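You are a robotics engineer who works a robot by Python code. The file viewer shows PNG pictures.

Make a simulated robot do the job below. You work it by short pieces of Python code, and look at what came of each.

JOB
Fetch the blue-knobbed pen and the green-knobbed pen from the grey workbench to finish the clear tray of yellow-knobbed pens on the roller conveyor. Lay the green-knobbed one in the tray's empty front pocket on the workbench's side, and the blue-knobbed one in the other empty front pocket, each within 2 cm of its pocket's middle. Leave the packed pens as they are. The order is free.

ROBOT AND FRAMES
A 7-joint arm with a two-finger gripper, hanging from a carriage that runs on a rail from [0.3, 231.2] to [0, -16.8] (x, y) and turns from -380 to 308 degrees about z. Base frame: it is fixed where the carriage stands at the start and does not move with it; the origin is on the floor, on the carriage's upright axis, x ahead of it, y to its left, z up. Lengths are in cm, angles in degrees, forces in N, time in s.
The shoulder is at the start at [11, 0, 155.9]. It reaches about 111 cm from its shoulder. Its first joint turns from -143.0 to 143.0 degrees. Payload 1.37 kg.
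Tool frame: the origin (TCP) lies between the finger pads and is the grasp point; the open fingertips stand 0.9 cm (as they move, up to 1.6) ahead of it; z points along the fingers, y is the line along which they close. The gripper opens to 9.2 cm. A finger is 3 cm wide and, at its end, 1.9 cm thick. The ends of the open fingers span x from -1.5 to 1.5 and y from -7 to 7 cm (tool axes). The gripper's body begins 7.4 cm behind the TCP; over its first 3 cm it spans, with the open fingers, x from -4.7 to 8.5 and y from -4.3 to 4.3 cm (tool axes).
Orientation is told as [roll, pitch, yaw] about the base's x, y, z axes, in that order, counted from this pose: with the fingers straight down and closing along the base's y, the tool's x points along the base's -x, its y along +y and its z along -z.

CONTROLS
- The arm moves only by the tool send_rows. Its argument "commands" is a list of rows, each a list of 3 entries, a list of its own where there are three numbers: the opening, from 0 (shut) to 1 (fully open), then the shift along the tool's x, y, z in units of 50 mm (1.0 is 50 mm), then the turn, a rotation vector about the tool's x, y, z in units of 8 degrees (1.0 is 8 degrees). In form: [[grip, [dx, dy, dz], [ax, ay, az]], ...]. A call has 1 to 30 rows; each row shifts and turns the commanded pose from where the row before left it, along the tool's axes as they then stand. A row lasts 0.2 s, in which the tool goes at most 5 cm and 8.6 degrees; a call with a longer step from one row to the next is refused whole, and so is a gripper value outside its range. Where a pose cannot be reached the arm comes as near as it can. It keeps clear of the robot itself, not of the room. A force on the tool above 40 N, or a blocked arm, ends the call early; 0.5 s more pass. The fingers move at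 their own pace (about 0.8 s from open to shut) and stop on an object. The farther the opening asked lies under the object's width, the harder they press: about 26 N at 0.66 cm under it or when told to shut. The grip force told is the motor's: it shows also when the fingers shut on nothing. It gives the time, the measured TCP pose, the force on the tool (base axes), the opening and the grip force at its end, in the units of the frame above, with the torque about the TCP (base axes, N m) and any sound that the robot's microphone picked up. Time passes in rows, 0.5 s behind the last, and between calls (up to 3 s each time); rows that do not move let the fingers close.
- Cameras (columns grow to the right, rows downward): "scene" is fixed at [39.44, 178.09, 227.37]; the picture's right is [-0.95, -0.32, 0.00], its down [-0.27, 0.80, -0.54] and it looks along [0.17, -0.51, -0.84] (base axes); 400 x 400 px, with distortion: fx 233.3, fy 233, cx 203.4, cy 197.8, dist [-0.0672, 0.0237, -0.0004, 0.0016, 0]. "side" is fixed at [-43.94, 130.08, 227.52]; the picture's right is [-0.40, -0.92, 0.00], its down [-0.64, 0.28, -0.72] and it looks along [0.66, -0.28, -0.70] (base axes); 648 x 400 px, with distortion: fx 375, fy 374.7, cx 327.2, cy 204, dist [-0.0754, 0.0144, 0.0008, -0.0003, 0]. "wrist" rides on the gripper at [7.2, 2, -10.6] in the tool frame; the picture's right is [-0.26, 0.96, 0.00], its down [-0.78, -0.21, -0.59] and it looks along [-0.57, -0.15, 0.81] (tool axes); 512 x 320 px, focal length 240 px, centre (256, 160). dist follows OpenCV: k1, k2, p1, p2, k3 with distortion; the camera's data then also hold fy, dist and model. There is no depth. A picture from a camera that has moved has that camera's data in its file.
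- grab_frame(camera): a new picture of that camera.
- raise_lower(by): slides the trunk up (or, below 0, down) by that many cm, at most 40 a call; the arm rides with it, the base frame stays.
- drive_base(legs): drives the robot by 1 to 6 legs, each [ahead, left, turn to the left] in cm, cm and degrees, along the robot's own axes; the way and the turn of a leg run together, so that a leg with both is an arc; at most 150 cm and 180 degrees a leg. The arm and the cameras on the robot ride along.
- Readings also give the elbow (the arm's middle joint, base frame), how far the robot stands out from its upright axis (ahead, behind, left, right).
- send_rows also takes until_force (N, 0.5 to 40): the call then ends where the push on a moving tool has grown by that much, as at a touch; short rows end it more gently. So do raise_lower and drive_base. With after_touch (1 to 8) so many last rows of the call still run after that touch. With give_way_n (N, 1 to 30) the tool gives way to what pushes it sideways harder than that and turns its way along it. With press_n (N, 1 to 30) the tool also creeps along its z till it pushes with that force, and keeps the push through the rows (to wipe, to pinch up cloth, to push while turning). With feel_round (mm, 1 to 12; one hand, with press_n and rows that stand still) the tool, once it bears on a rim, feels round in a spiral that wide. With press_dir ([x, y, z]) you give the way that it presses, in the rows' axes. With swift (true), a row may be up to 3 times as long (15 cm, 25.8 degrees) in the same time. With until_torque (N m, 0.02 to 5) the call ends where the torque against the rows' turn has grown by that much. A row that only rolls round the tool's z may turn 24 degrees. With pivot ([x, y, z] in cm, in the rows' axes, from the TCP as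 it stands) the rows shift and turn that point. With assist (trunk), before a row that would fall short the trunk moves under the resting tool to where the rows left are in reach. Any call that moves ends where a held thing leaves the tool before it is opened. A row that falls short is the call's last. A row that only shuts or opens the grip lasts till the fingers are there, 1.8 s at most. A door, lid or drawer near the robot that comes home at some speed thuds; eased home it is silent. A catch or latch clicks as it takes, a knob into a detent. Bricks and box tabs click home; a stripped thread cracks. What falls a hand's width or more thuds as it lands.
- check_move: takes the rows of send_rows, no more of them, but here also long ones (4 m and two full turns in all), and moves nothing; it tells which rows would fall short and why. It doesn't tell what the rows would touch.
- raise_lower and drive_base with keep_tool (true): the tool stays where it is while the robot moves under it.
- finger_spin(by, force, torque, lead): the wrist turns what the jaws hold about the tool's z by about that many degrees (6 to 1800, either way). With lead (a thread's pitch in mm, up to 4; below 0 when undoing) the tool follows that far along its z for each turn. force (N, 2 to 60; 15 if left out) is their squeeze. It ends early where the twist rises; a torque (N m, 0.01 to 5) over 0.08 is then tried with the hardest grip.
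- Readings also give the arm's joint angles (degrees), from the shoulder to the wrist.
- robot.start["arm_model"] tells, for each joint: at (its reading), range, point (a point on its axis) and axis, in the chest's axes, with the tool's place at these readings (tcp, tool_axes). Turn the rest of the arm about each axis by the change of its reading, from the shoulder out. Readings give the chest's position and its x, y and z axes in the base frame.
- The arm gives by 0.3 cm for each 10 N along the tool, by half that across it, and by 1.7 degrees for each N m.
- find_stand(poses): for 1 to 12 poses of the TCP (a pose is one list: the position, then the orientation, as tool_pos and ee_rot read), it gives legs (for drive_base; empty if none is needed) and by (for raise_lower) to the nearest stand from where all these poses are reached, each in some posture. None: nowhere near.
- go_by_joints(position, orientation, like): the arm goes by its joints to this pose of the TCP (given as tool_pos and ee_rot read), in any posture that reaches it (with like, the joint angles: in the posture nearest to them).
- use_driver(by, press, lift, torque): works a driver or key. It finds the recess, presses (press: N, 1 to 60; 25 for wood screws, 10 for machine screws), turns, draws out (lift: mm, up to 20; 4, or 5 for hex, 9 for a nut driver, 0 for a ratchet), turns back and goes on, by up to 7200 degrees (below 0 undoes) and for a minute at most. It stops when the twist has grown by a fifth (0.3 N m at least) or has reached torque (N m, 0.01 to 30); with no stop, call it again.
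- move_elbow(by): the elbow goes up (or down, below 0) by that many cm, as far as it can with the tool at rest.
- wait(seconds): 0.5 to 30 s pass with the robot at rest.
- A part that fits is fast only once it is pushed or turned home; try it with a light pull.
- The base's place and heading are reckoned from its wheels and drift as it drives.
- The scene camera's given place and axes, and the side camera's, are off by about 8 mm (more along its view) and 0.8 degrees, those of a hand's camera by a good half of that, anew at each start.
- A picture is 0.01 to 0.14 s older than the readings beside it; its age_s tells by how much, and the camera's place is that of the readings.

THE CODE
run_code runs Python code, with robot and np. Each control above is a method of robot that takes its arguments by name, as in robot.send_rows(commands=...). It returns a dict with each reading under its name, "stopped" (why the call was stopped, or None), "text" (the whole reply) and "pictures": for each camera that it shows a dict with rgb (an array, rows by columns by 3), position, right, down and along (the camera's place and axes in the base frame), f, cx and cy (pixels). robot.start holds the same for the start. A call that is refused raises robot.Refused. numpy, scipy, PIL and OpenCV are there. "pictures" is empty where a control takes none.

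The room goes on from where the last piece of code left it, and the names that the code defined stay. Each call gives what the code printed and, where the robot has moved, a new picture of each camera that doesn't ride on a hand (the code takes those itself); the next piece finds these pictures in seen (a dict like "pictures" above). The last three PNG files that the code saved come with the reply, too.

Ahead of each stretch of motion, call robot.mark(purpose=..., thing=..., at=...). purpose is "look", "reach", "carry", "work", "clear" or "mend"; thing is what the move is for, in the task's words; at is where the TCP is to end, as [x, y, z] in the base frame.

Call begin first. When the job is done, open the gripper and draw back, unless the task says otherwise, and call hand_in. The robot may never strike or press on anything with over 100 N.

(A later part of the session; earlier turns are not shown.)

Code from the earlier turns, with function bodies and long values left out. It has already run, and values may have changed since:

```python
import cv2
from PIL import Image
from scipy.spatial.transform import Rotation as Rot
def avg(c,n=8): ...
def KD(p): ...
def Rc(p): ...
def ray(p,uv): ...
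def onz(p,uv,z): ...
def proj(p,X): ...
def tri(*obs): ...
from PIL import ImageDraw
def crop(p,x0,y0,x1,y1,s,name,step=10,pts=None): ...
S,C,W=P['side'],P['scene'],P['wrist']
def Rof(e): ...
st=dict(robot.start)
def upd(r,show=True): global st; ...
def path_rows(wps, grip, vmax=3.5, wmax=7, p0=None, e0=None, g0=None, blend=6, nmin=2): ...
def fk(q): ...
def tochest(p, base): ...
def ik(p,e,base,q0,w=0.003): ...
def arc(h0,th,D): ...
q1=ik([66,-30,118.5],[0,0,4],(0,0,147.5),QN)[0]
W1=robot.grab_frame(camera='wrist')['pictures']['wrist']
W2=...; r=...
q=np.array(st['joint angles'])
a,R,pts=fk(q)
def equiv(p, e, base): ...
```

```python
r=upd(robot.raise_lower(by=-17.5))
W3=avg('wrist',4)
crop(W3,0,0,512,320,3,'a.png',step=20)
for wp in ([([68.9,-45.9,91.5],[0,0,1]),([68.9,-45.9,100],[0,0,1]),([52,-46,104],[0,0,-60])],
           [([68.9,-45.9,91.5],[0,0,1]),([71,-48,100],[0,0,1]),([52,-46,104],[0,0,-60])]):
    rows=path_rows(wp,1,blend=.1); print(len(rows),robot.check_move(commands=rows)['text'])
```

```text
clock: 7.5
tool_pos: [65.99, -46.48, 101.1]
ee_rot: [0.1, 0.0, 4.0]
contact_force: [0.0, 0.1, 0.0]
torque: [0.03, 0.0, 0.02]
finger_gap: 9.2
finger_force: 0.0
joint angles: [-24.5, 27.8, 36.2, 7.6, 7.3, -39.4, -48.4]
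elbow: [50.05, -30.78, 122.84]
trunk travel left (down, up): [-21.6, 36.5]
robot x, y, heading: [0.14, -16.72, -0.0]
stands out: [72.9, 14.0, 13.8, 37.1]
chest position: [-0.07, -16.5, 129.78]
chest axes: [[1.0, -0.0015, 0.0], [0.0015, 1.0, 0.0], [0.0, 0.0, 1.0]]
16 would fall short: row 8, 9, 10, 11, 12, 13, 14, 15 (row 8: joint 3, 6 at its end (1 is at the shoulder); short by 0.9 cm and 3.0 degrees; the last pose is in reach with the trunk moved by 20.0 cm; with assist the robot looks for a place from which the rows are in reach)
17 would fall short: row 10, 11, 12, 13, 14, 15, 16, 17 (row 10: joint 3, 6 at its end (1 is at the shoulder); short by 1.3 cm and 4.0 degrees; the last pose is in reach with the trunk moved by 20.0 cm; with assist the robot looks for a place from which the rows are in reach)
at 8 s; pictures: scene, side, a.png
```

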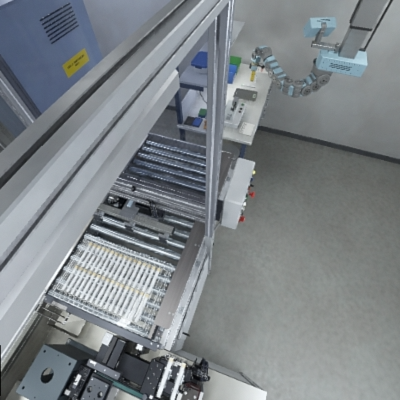

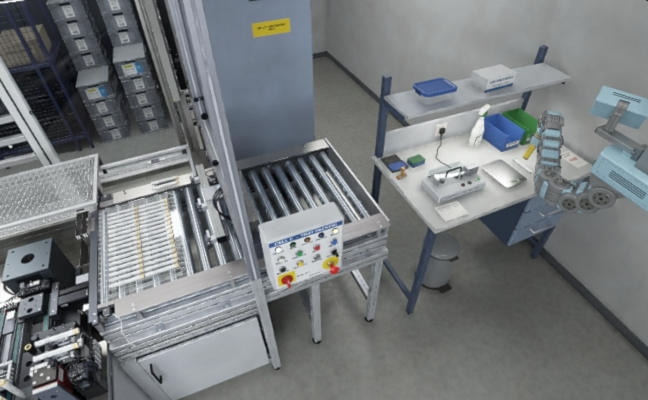

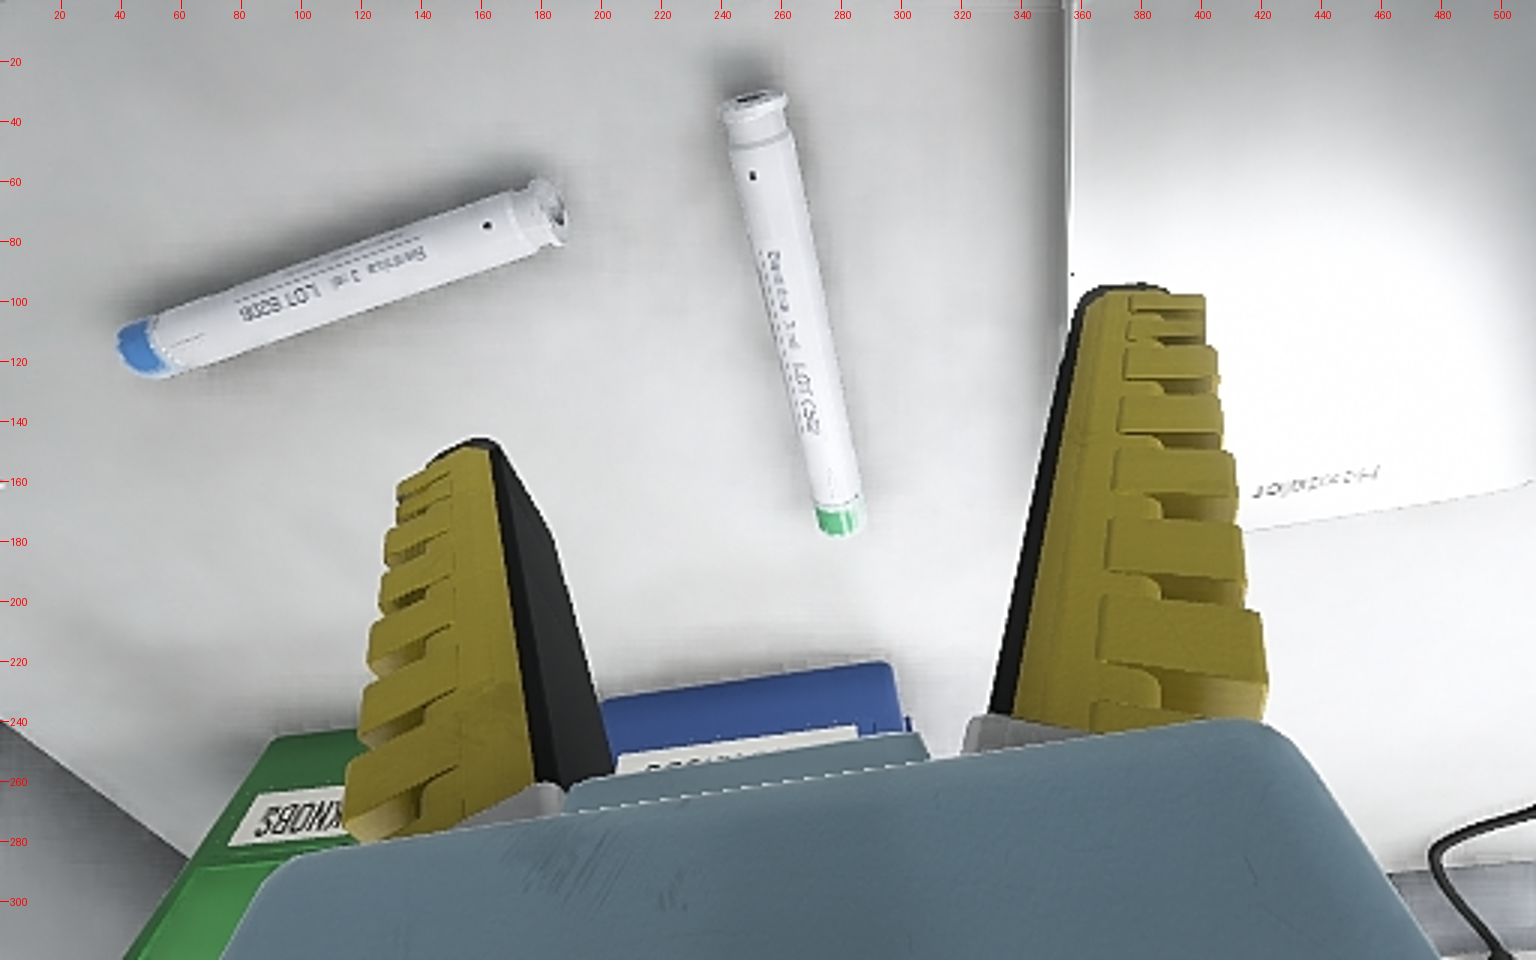

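```python
def dot(p,uv,r=3):
    g=p['rgb'].astype(float).mean(2);u,v=int(round(uv[0])),int(round(uv[1]))
    a=g[v-r:v+r+1,u-r:u+r+1];w=np.clip(np.median(a)-a-15,0,None);yy,xx=np.mgrid[-r:r+1,-r:r+1]
    return (u+(w*xx).sum()/w.sum(),v+(w*yy).sum()/w.sum())
bd=[(W1,dot(W1,(96,61))),(W2,dot(W2,(199.7,37.3))),(W3,dot(W3,(162,75)))]
gd=[(W1,dot(W1,(143,51.7))),(W2,dot(W2,(252,27))),(W3,dot(W3,(250.5,58)))]
print(tri(*bd),tri(*bd[1:]),tri(bd[0],bd[2]));print(tri(*gd),tri(gd[0],gd[2]))
def ortho(p,z,x0,x1,y0,y1,s,name,step=1,pts=None):
    # picture's right = +y, down = +x
    ys=y0+(np.arange(int((y1-y0)*s))+.5)/s; xs=x0+(np.arange(int((x1-x0)*s))+.5)/s
    Y,X=np.meshgrid(ys,xs);Pp=np.stack([X,Y,np.full_like(X,z)],-1).reshape(-1,3)
    Xc=(Pp-p['position'])@Rc(p).T;K,D=KD(p)
    x=Xc[:,0]/Xc[:,2];y=Xc[:,1]/Xc[:,2];r2=x*x+y*y;k=1+D[0]*r2+D[1]*r2*r2
    xd=x*k+2*D[2]*x*y+D[3]*(r2+2*x*x);yd=y*k+D[2]*(r2+2*y*y)+2*D[3]*x*y
    u=(xd*K[0,0]+K[0,2]).reshape(X.shape).astype(np.float32);v=(yd*K[1,1]+K[1,2]).reshape(X.shape).astype(np.float32)
    arr=cv2.remap(p['rgb'],u,v,cv2.INTER_CUBIC);im=Image.fromarray(arr);d=ImageDraw.Draw(im)
    for yy in np.arange(np.ceil(y0),y1,step): d.line([(yy-y0)*s,0,(yy-y0)*s,8],fill='red');d.text(((yy-y0)*s-8,9),'%g'%yy,fill='red')
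    for xx in np.arange(np.ceil(x0),x1,step): d.line([0,(xx-x0)*s,8,(xx-x0)*s],fill='red');d.text((10,(xx-x0)*s-5),'%g'%xx,fill='red')
    if pts is not None:
        for a,b in pts: d.ellipse([(b-y0)*s-3,(a-x0)*s-3,(b-y0)*s+3,(a-x0)*s+3],outline='magenta')
    im.save(name);return arr
ortho(W3,90.3,58,80,-70,-40,40,'a.png')
def tool2base(v,s=None):
    s=s or st; return np.array(s['tool_pos'])+np.atleast_2d(v)@Rof(s['ee_rot']).T
pts=proj(W3,tool2base([[x,y,z] for x in(-1.5,1.5) for y in(-4.6,4.6) for z in (0.9,0,-2,-4)]+[[1.5,6.5,.9],[1.5,-6.5,.9],[1.5,7,.9],[1.5,-7,.9]]))
crop(W3,100,70,430,290,4,'b.png',step=20,pts=pts)
Rt=Rof(st['ee_rot']);print(Rt.T@(W3['position']-st['tool_pos']),Rc(W3)@Rt)
```

```text
(array([ 62.96, -54.  ,  90.95]), [0.07, 0.04, 0.1]) (array([ 62.88, -53.82,  91.61]), [0.01, 0.01]) (array([ 63.04, -54.25,  90.54]), [0.07, 0.07])
(array([ 63.23, -46.53,  90.89]), [0.06, 0.08, 0.06]) (array([ 63.17, -46.46,  91.05]), [0.02, 0.02])
[  7.28   1.89 -10.57] [[-0.26  0.96 -0.  ]
 [-0.78 -0.21 -0.59]
 [-0.57 -0.16  0.81]]
at 8 s; pictures: a.png, b.png
```

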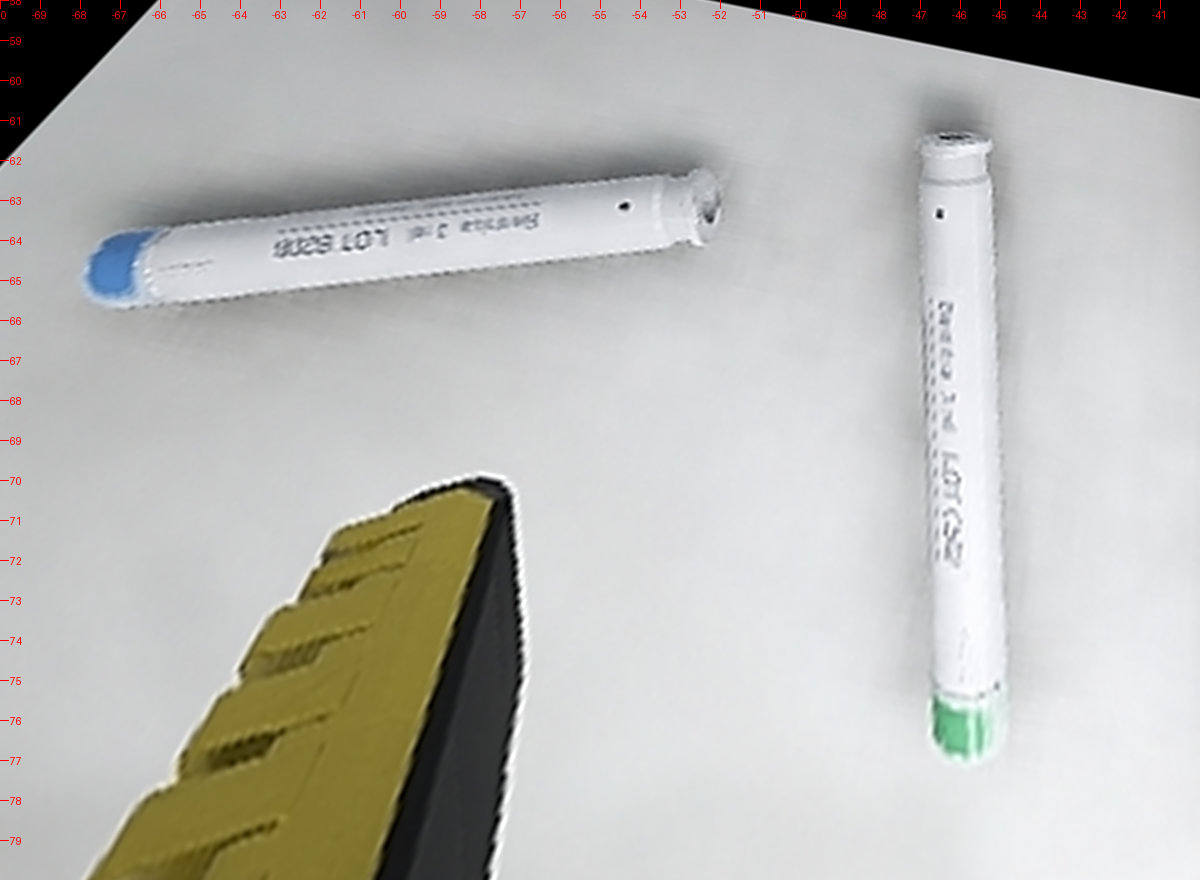

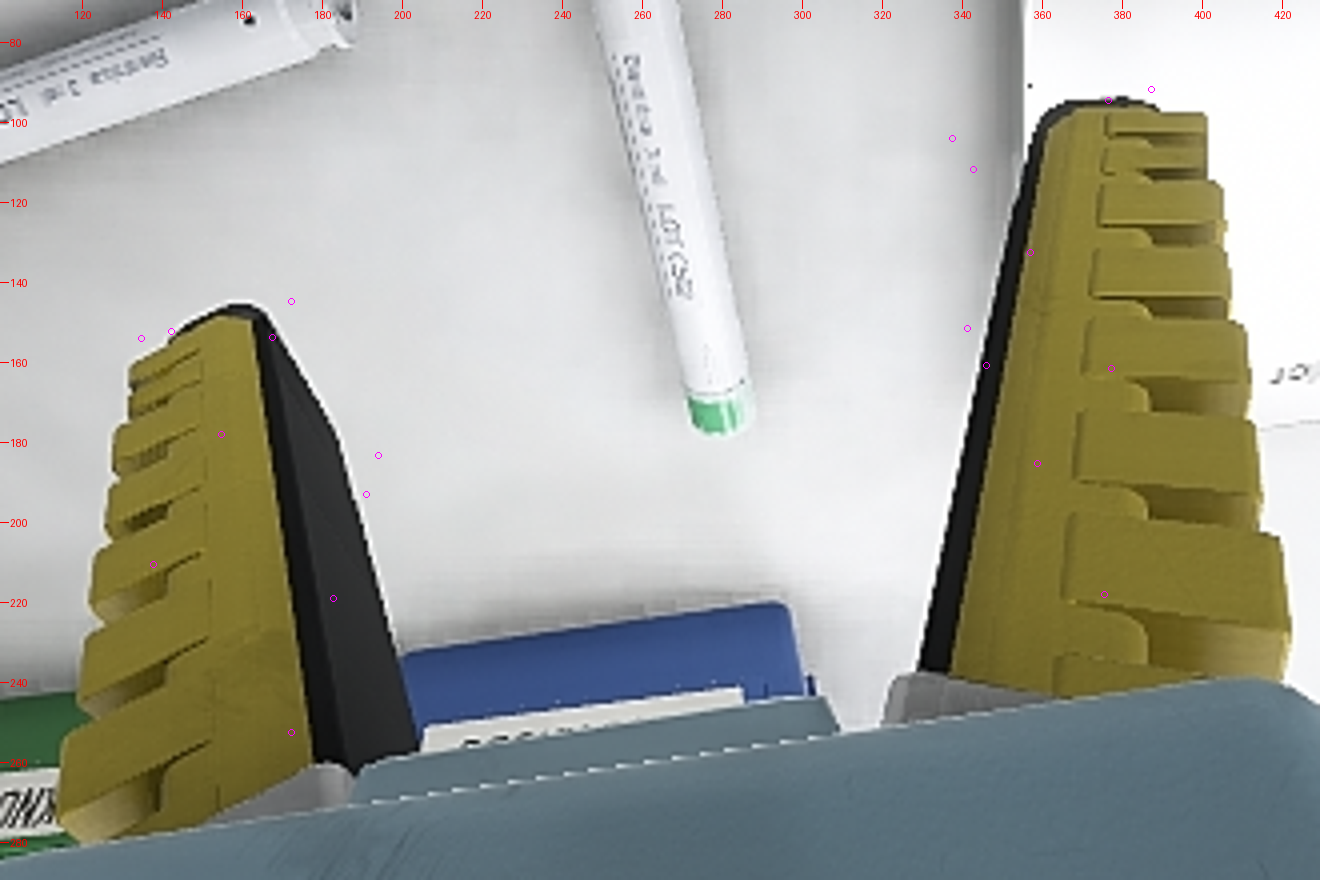

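```python
rows=path_rows([([69.0,-46.2,93.6],[0,0,1.4])],0.36,vmax=2.5)
print(len(rows),robot.check_move(commands=rows)['text'])
r=upd(robot.send_rows(commands=rows))
W4=avg('wrist',4)
g=st['finger_gap']/2
pts=proj(W4,tool2base([[x,y,z] for x in(-1.5,1.5) for y in(-g,g) for z in (1.6,0.9,0,-2,-4)]))
crop(W4,100,0,430,290,4,'a.png',step=20,pts=pts)
ortho(W4,90.1,58,80,-60,-36,40,'b.png');
```

```text
6 every row is in reach
clock: 10.2
tool_pos: [68.94, -46.17, 93.46]
ee_rot: [-0.1, -0.2, 1.3]
contact_force: [0.2, 0.4, -0.6]
torque: [0.0, 0.0, 0.0]
finger_gap: 3.43
finger_force: 2.5
joint angles: [-21.6, 30.5, 32.5, 1.5, -1.1, -32.1, -45.0]
elbow: [52.74, -30.54, 121.95]
joints allow a turn about the tool's z of: [210.0, -130.0]
trunk travel left (down, up): [-21.6, 36.5]
robot x, y, heading: [0.14, -16.72, -0.0]
stands out: [75.8, 14.0, 13.0, 36.4]
chest position: [-0.03, -16.5, 129.65]
chest axes: [[1.0, -0.0016, 0.0], [0.0016, 1.0, -0.0001], [0.0, 0.0001, 1.0]]
at 10 s; pictures: scene, side, a.png, b.png
```

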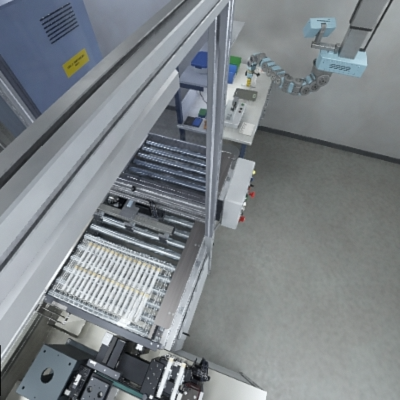

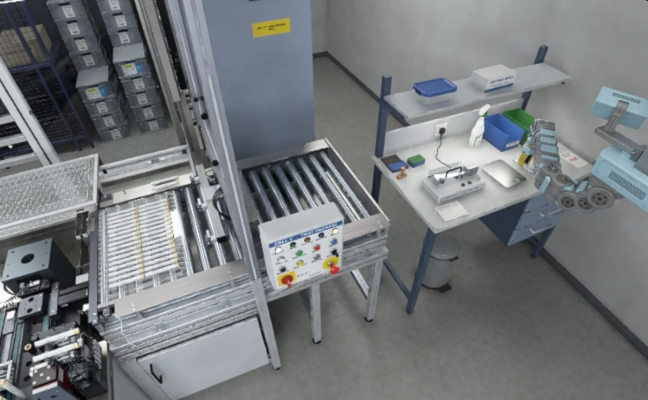

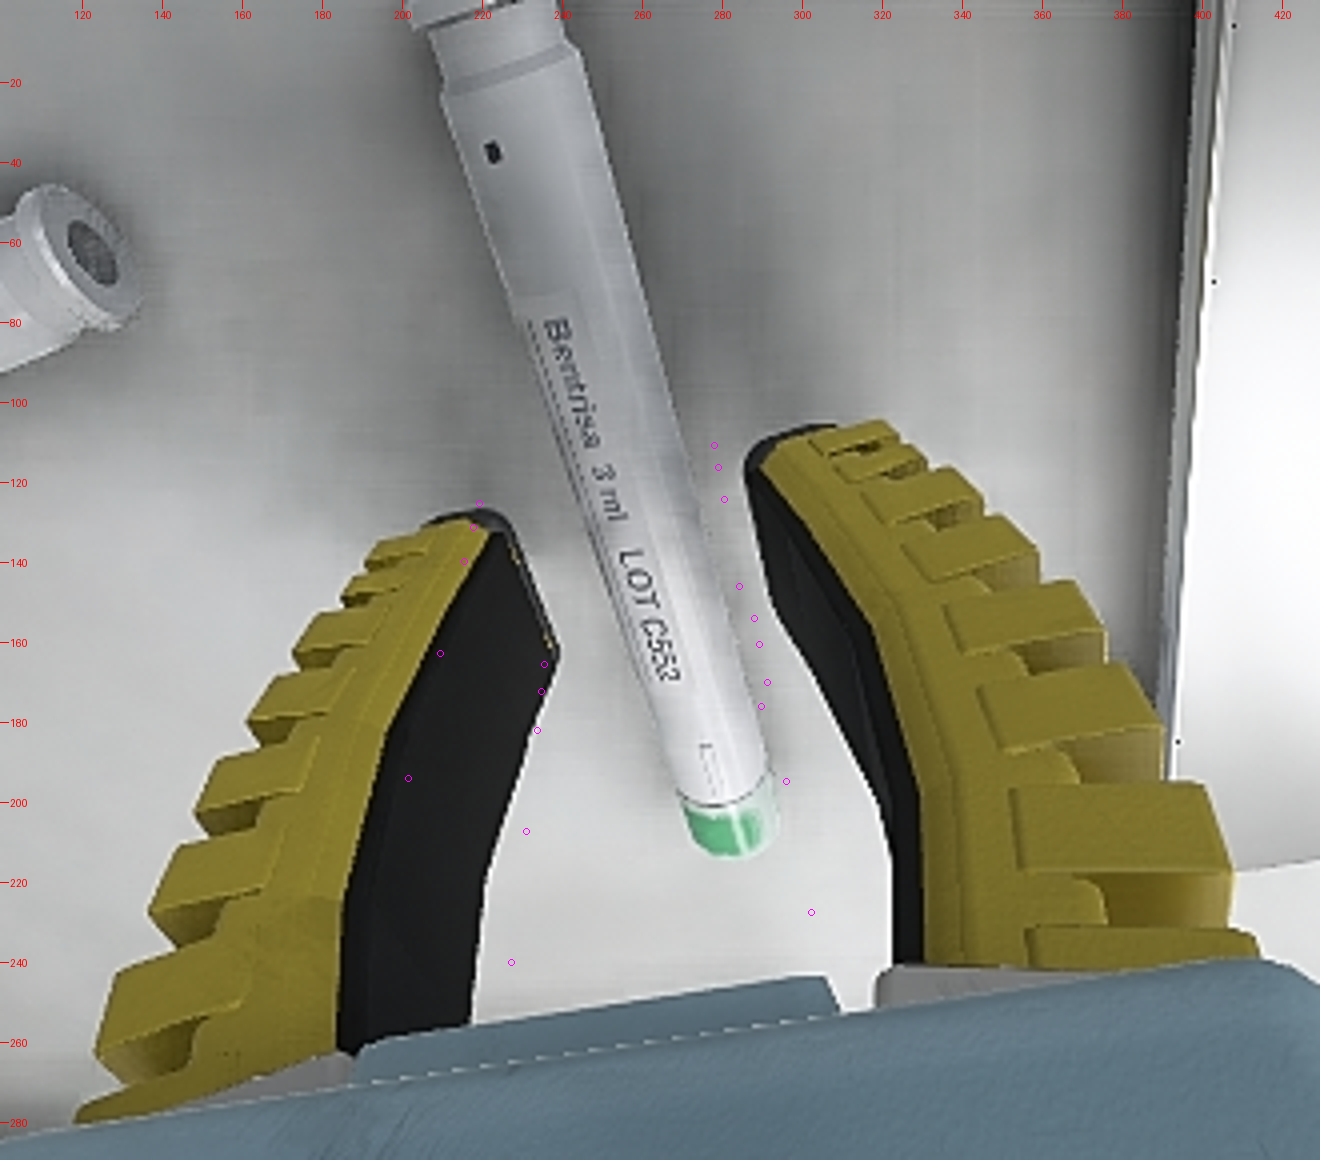

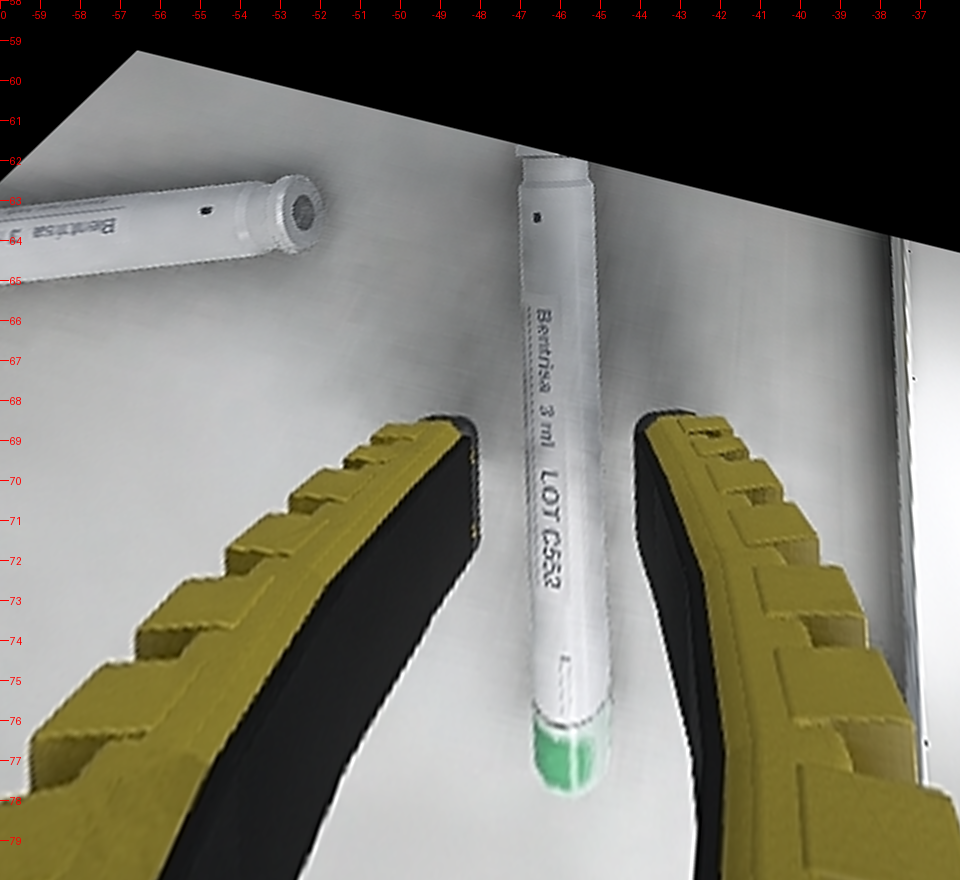

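```python
def camtool(p,s=None):
    s=s or st;Rt=Rof(s['ee_rot']);q=dict(p);q['position']=Rt.T@(p['position']-s['tool_pos']);M=Rc(p)@Rt
    q['right'],q['down'],q['along']=M;return q
CT=camtool(W4);print(CT['position'])
def prof(rgb,x,name,y0=-8,y1=8,z0=-6,z1=3,s=70):
    ys=y0+(np.arange(int((y1-y0)*s))+.5)/s; zs=z0+(np.arange(int((z1-z0)*s))+.5)/s
    Y,Z=np.meshgrid(ys,zs);Xc=(np.stack([np.full_like(Y,x),Y,Z],-1)-CT['position'])@Rc(CT).T
    u=(Xc[...,0]/Xc[...,2]*CT['f']+256).astype(np.float32);v=(Xc[...,1]/Xc[...,2]*CT['f']+160).astype(np.float32)
    im=Image.fromarray(cv2.remap(rgb,u,v,cv2.INTER_CUBIC));d=ImageDraw.Draw(im)
    for y in range(y0,y1): d.line([(y-y0)*s,0,(y-y0)*s,im.height],fill=(255,120,120));d.text(((y-y0)*s+2,2),str(y),fill='red')
    for z in range(z0,z1): d.line([0,(z-z0)*s,im.width,(z-z0)*s],fill=(255,120,120));d.text((2,(z-z0)*s+2),str(z),fill='red')
    im.save(name)
prof(W3['rgb'],1.5,'a.png');prof(W4['rgb'],1.5,'b.png')
gd.append((W4,dot(W4,(222.7,37.5),5)));print(tri(*gd),tri(gd[0],gd[3]))
uv=proj(W4,[63.25,-54.85,90.1])[0];bd.append((W4,dot(W4,uv,5)));print(tri(*bd),tri(*bd[2:]))
```

```text
[  7.2    1.98 -10.67]
(array([ 63.26, -46.51,  90.88]), [0.09, 0.08, 0.05, 0.1]) (array([ 63.22, -46.39,  91.21]), [0.08, 0.08])
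(array([ 62.99, -53.94,  91.16]), [0.14, 0.06, 0.07, 0.18]) (array([ 63.08, -54.11,  91.03]), [0.09, 0.09])
at 10 s; pictures: a.png, b.png
```

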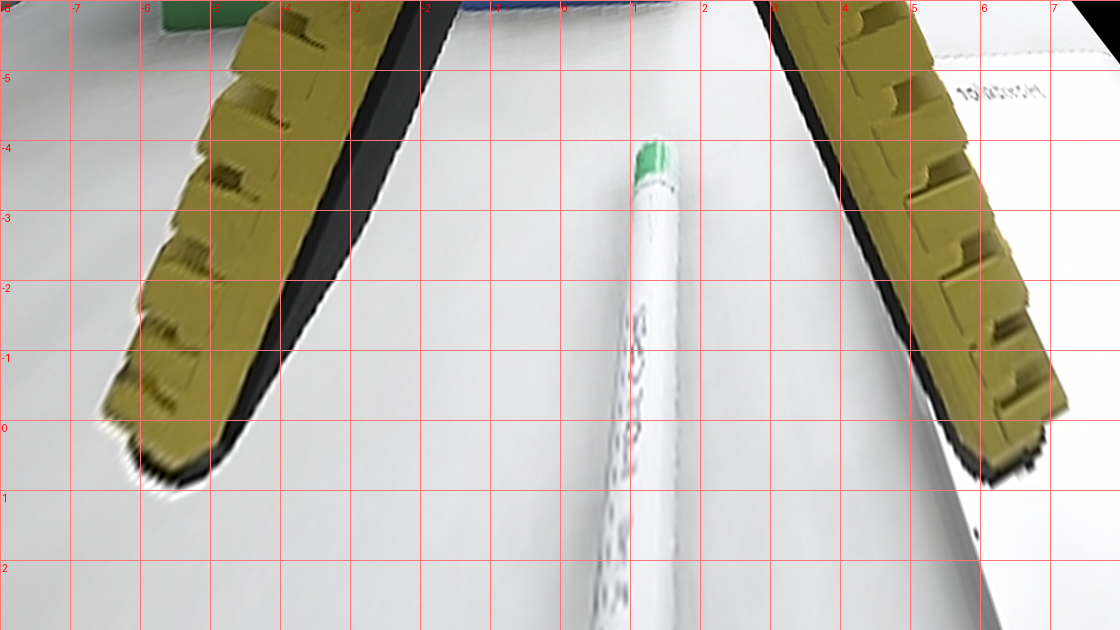

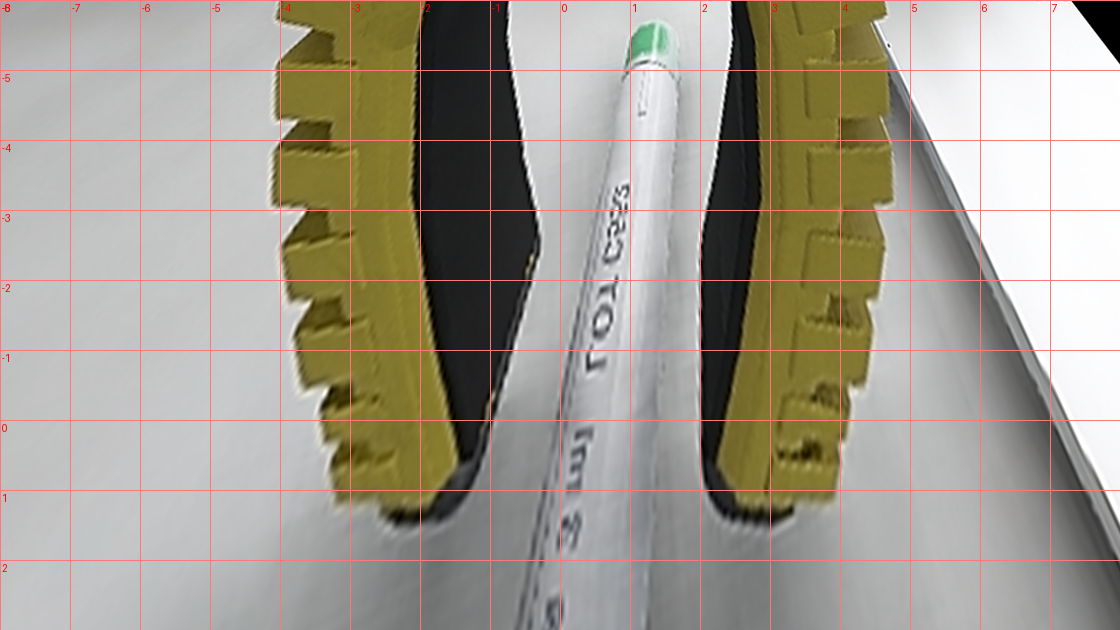

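```python
robot.mark(purpose='reach',thing='green-knobbed pen',at=[69,-46.25,90.7])
rows=[[0.29,[0,-0.005,0.098],[0,0,0]]]*4+[[0.29,[0,0,0.026],[0,0,0]]]*11
r=upd(robot.send_rows(commands=rows,until_force=2.5))
W5=robot.grab_frame(camera='wrist')['pictures']['wrist'];prof(W5['rgb'],1.5,'a.png')
if r['stopped'] and st['tool_pos'][2]<91.5:
    r=upd(robot.send_rows(commands=[[0.12,[0,0,0],[0,0,0]]]))
    W6=avg('wrist',3);prof(W6['rgb'],1.5,'b.png');crop(W6,100,0,430,290,4,'c.png',step=20)
```

```text
clock: 11.8
tool_pos: [68.91, -46.13, 91.6]
ee_rot: [0.0, -0.2, 1.3]
contact_force: [0.1, 1.0, 0.4]
torque: [0.03, 0.01, -0.02]
finger_gap: 2.74
finger_force: 3.1
joint angles: [-20.8, 30.2, 32.1, 0.7, -0.5, -31.0, -44.7]
elbow: [52.59, -30.61, 121.16]
joints allow a turn about the tool's z of: [210.0, -140.0]
trunk travel left (down, up): [-21.3, 36.8]
robot x, y, heading: [0.14, -16.72, -0.0]
stands out: [75.8, 14.0, 12.8, 36.5]
chest position: [-0.03, -16.49, 129.64]
chest axes: [[1.0, -0.0015, 0.0], [0.0015, 1.0, 0.0001], [0.0, -0.0001, 1.0]]
stopped in row 6: the force on the tool changed by as much as was asked; the commanded pose now lies on the row's line, as far along as the tool got
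at 12 s; pictures: scene, side, a.png
```

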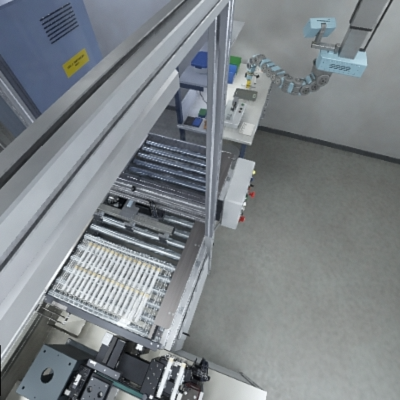

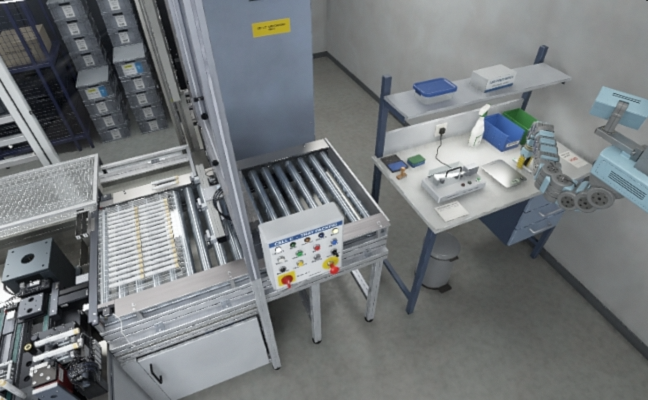

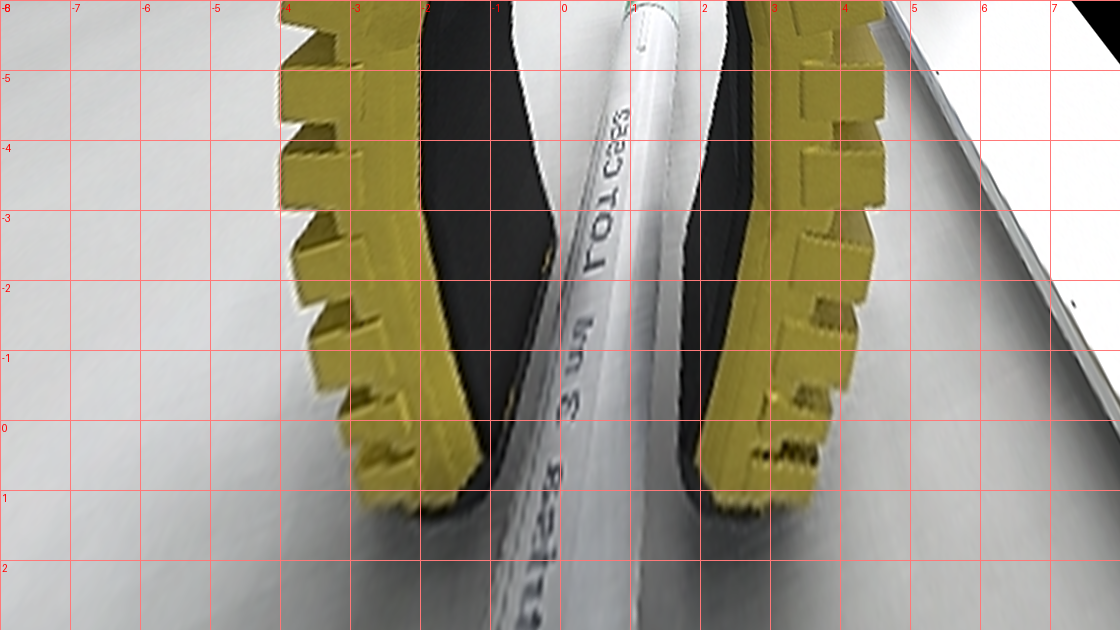

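```python
W5=avg('wrist',4)
ims=[]
for z in (91.0,91.9):
    row=[]
    for p in (W2,W3,W4,W5):
        ortho(p,z,60,79,-48,-44,40,'t.png');row.append(np.array(Image.open('t.png')))
    ims.append(np.hstack(row))
Image.fromarray(np.hstack(ims)).save('a.png')
crop(W5,100,0,430,290,4,'b.png',step=20)
```

```text
at 12 s; pictures: t.png, a.png, b.png
```

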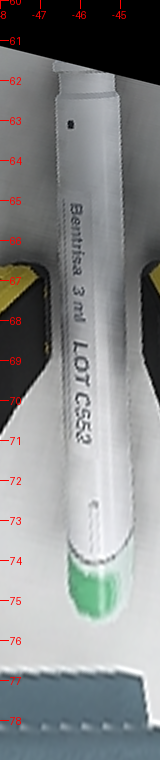

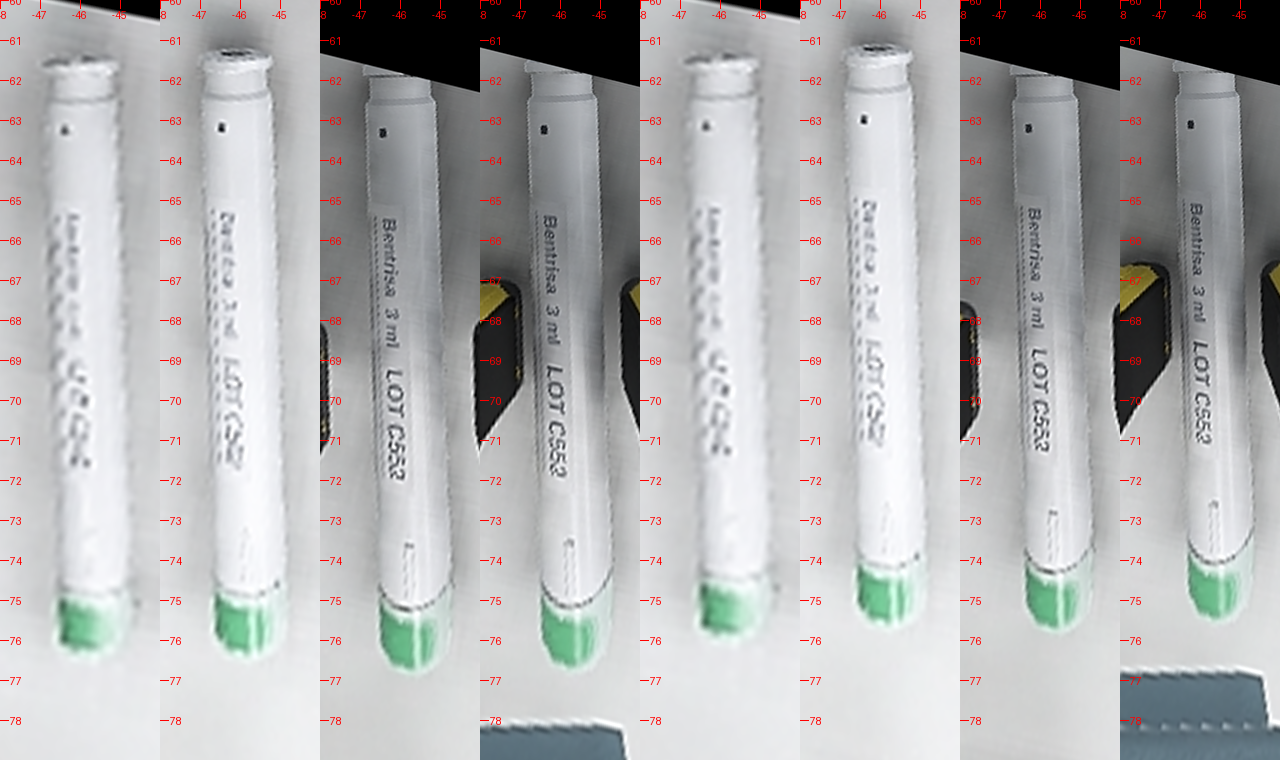

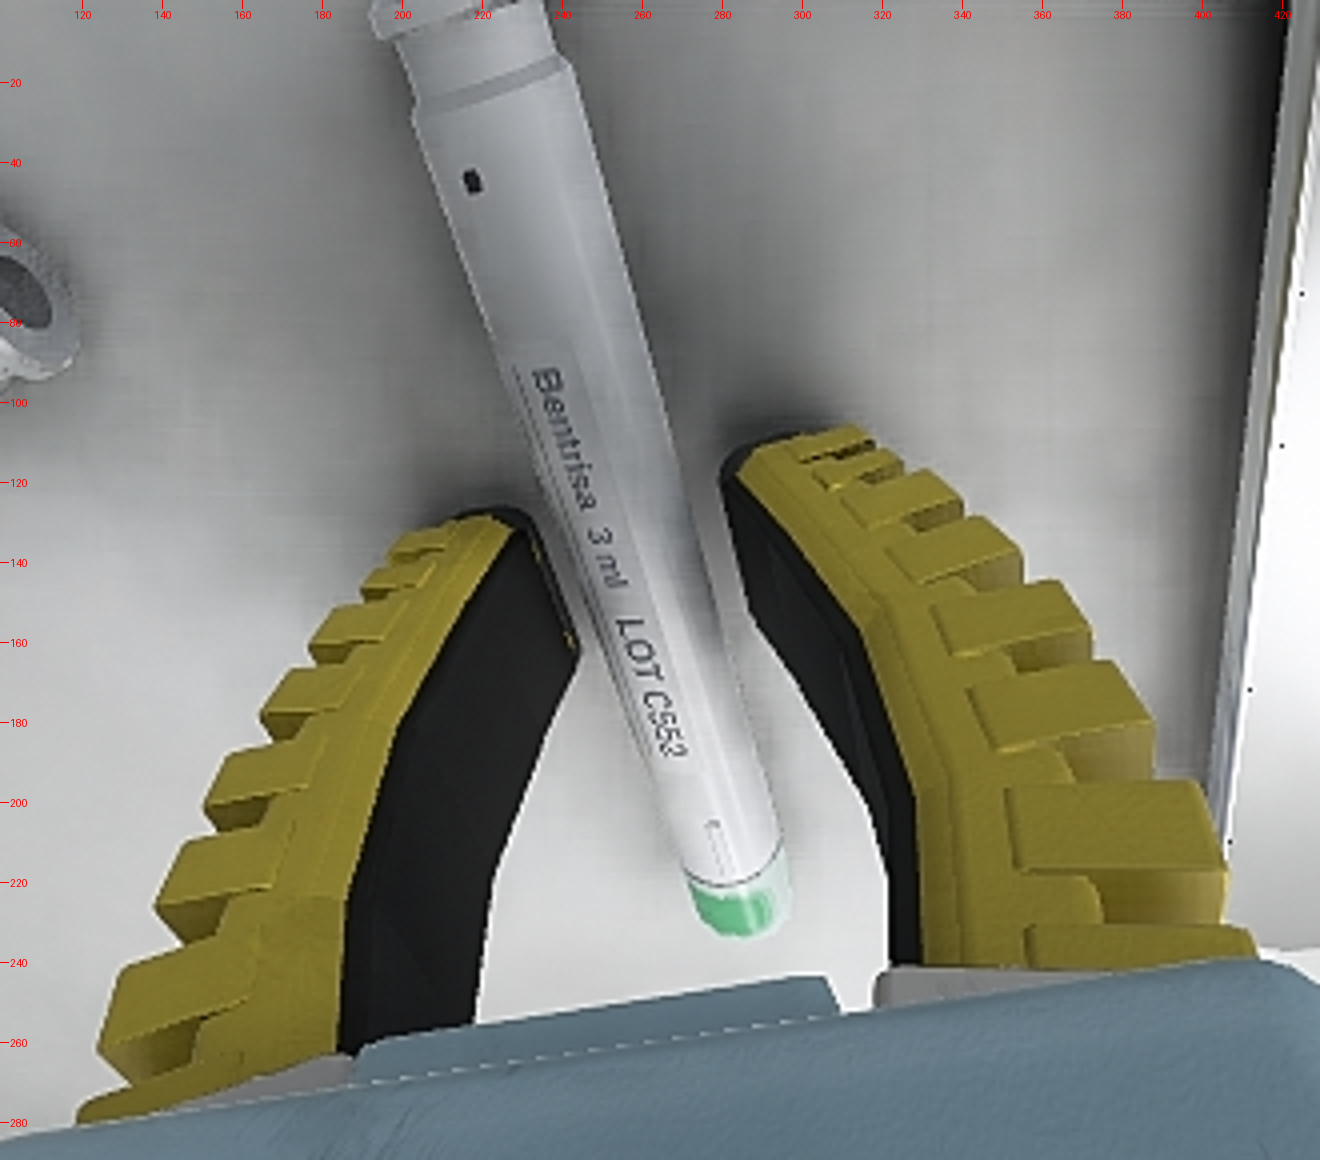

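```python
rows=[[0.24,[0,-0.01,0.02],[0,0,0]],[0.19,[0,-0.01,0.02],[0,0,0]],[0.11,[0,0,0],[0,0,0]]]
r=upd(robot.send_rows(commands=rows))
W6=avg('wrist',3);prof(W6['rgb'],1.5,'b.png');crop(W6,100,0,430,290,4,'c.png',step=20)
```

```text
clock: 13.3
tool_pos: [69.16, -46.47, 91.54]
ee_rot: [-0.2, -0.1, 1.4]
contact_force: [0.0, -0.5, 5.4]
torque: [-0.03, 0.05, -0.01]
finger_gap: 1.55
finger_force: 16.9
joint angles: [-20.1, 30.2, 31.6, 0.7, -0.5, -31.0, -44.6]
elbow: [52.75, -31.24, 120.98]
joints allow a turn about the tool's z of: [210.0, -140.0]
trunk travel left (down, up): [-21.3, 36.8]
robot x, y, heading: [0.14, -16.72, -0.0]
stands out: [76.1, 14.0, 12.5, 36.6]
chest position: [0.02, -16.52, 129.65]
chest axes: [[1.0, -0.0016, 0.0005], [0.0016, 1.0, -0.0003], [-0.0005, 0.0003, 1.0]]
at 13 s; pictures: scene, side, b.png, c.png
```

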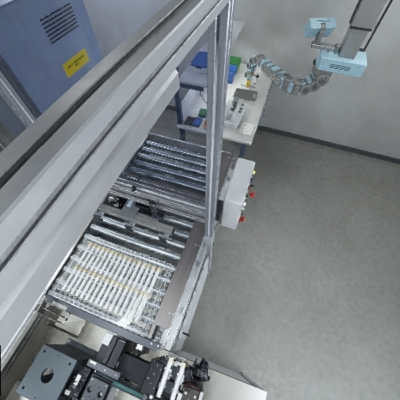

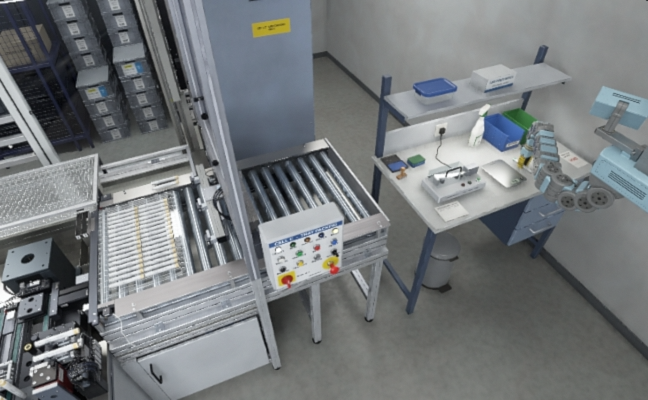

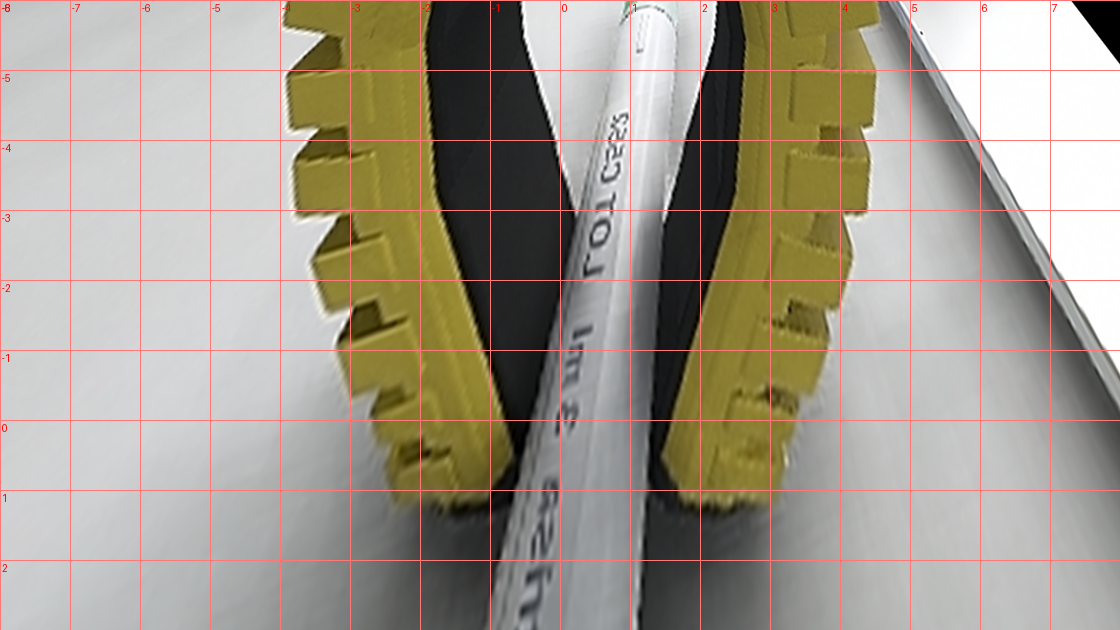

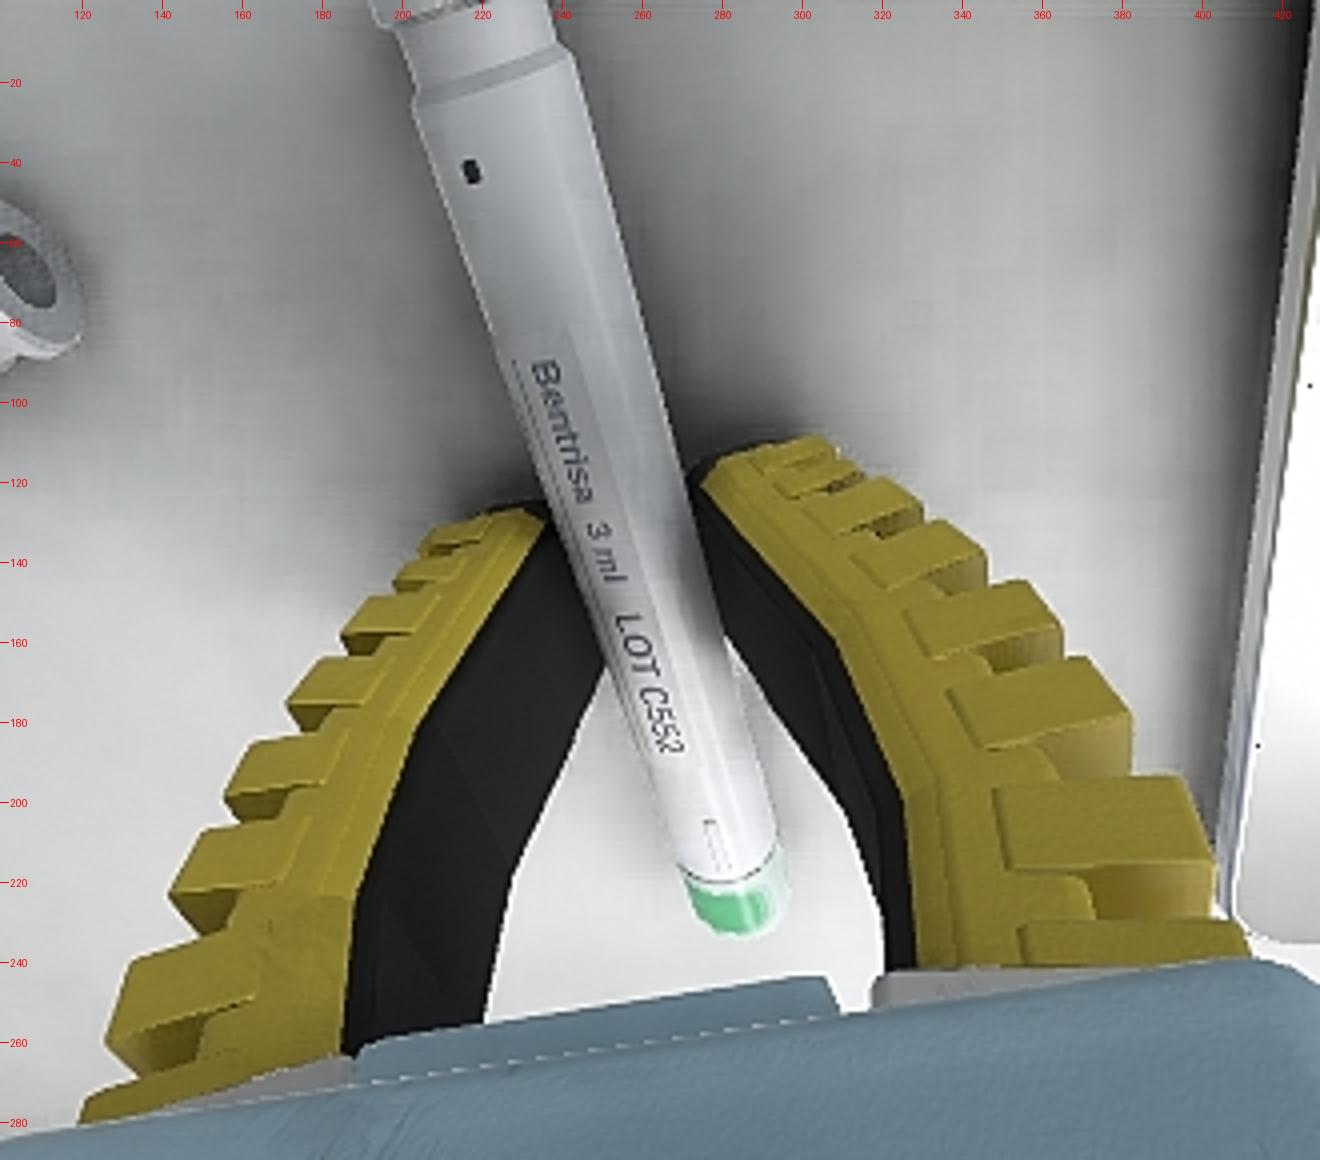

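```python
def pol(r,az,z,yb=-16.5): return [11+r*np.cos(np.radians(az)),yb+r*np.sin(np.radians(az)),z]
for z in (96,99,104):
  for rr in (45,50,55,60):
    rows=path_rows([([69,-46.5,min(z,96)],[0,0,1.4]),(pol(rr,-40,z),[0,0,-70])],0.11,blend=3)
    print(z,rr,len(rows),robot.check_move(commands=rows)['text'][:230])
crop(S,235,190,355,300,9,'a.png');crop(C,195,145,265,250,9,'b.png')
```

```text
96 45 14 would fall short: row 4, 5, 6, 7, 8, 9, 10, 11, 12, 13 (row 4: joint 3, 6 at its end (1 is at the shoulder); short by 1.6 cm and 4.0 degrees; the last pose is in reach with the trunk moved by 15.0 cm; with assist the robot looks f
96 50 14 would fall short: row 4, 5, 6, 7, 8, 9, 10, 11, 12, 13 (row 4: joint 3, 6 at its end (1 is at the shoulder); short by 0.7 cm and 2.0 degrees; the last pose is in reach with the trunk moved by 15.0 cm; with assist the robot looks f
96 55 14 would fall short: row 5, 6, 7, 8, 9, 10, 11, 13 (row 5: joint 3, 6 at its end (1 is at the shoulder); short by 1.0 cm and 4.0 degrees; the last pose is in reach with the trunk moved by 15.0 cm; with assist the robot looks for a pl
96 60 13 would fall short: row 6, 7, 8, 9, 10 (row 6: joint 3, 6 at its end (1 is at the shoulder); short by 0.4 cm and 2.0 degrees; the last pose is in reach with the trunk moved by 10.0 cm; with assist the robot looks for a place from wh
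99 45 14 would fall short: row 4, 5, 6, 7, 8, 9, 10, 11, 12, 13 (row 4: joint 3, 6 at its end (1 is at the shoulder); short by 1.6 cm and 4.0 degrees; the last pose is in reach with the trunk moved by 15.0 cm; with assist the robot looks f
99 50 14 would fall short: row 4, 5, 6, 7, 8, 9, 10, 11, 12 (row 4: joint 3, 6 at its end (1 is at the shoulder); short by 0.7 cm and 2.0 degrees; the last pose is in reach with the trunk moved by 15.0 cm; with assist the robot looks for a
99 55 14 would fall short: row 5, 6, 7, 8, 9, 10, 11 (row 5: joint 3, 6 at its end (1 is at the shoulder); short by 1.1 cm and 5.0 degrees; the last pose is in reach with the trunk moved by 15.0 cm; with assist the robot looks for a place 
99 60 14 would fall short: row 7, 8, 9, 10 (row 7: joint 3, 6 at its end (1 is at the shoulder); short by 1.3 cm and 6.0 degrees; the last pose is in reach with the trunk moved by 15.0 cm; with assist the robot looks for a place from which
104 45 14 would fall short: row 4, 5, 6, 7, 8, 9, 10, 11, 12, 13 (row 4: joint 3, 6 at its end (1 is at the shoulder); short by 2.1 cm and 6.0 degrees; the last pose is in reach with the trunk moved by 20.0 cm; with assist the robot looks f
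104 50 14 would fall short: row 4, 5, 6, 7, 8, 9, 10, 11, 12, 14 (row 4: joint 3, 6 at its end (1 is at the shoulder); short by 0.8 cm and 2.0 degrees; the last pose is in reach with the trunk moved by 20.0 cm; with assist the robot looks f
104 55 14 would fall short: row 5, 6, 7, 8, 9, 10, 11 (row 5: joint 3, 6 at its end (1 is at the shoulder); short by 1.2 cm and 5.0 degrees; the last pose is in reach with the trunk moved by 20.0 cm; with assist the robot looks for a place 
104 60 14 would fall short: row 7, 8, 9, 10 (row 7: joint 3, 6 at its end (1 is at the shoulder); short by 1.5 cm and 6.0 degrees; the last pose is in reach with the trunk moved by 20.0 cm; with assist the robot looks for a place from which
at 13 s; pictures: scene, side, a.png, b.png
```

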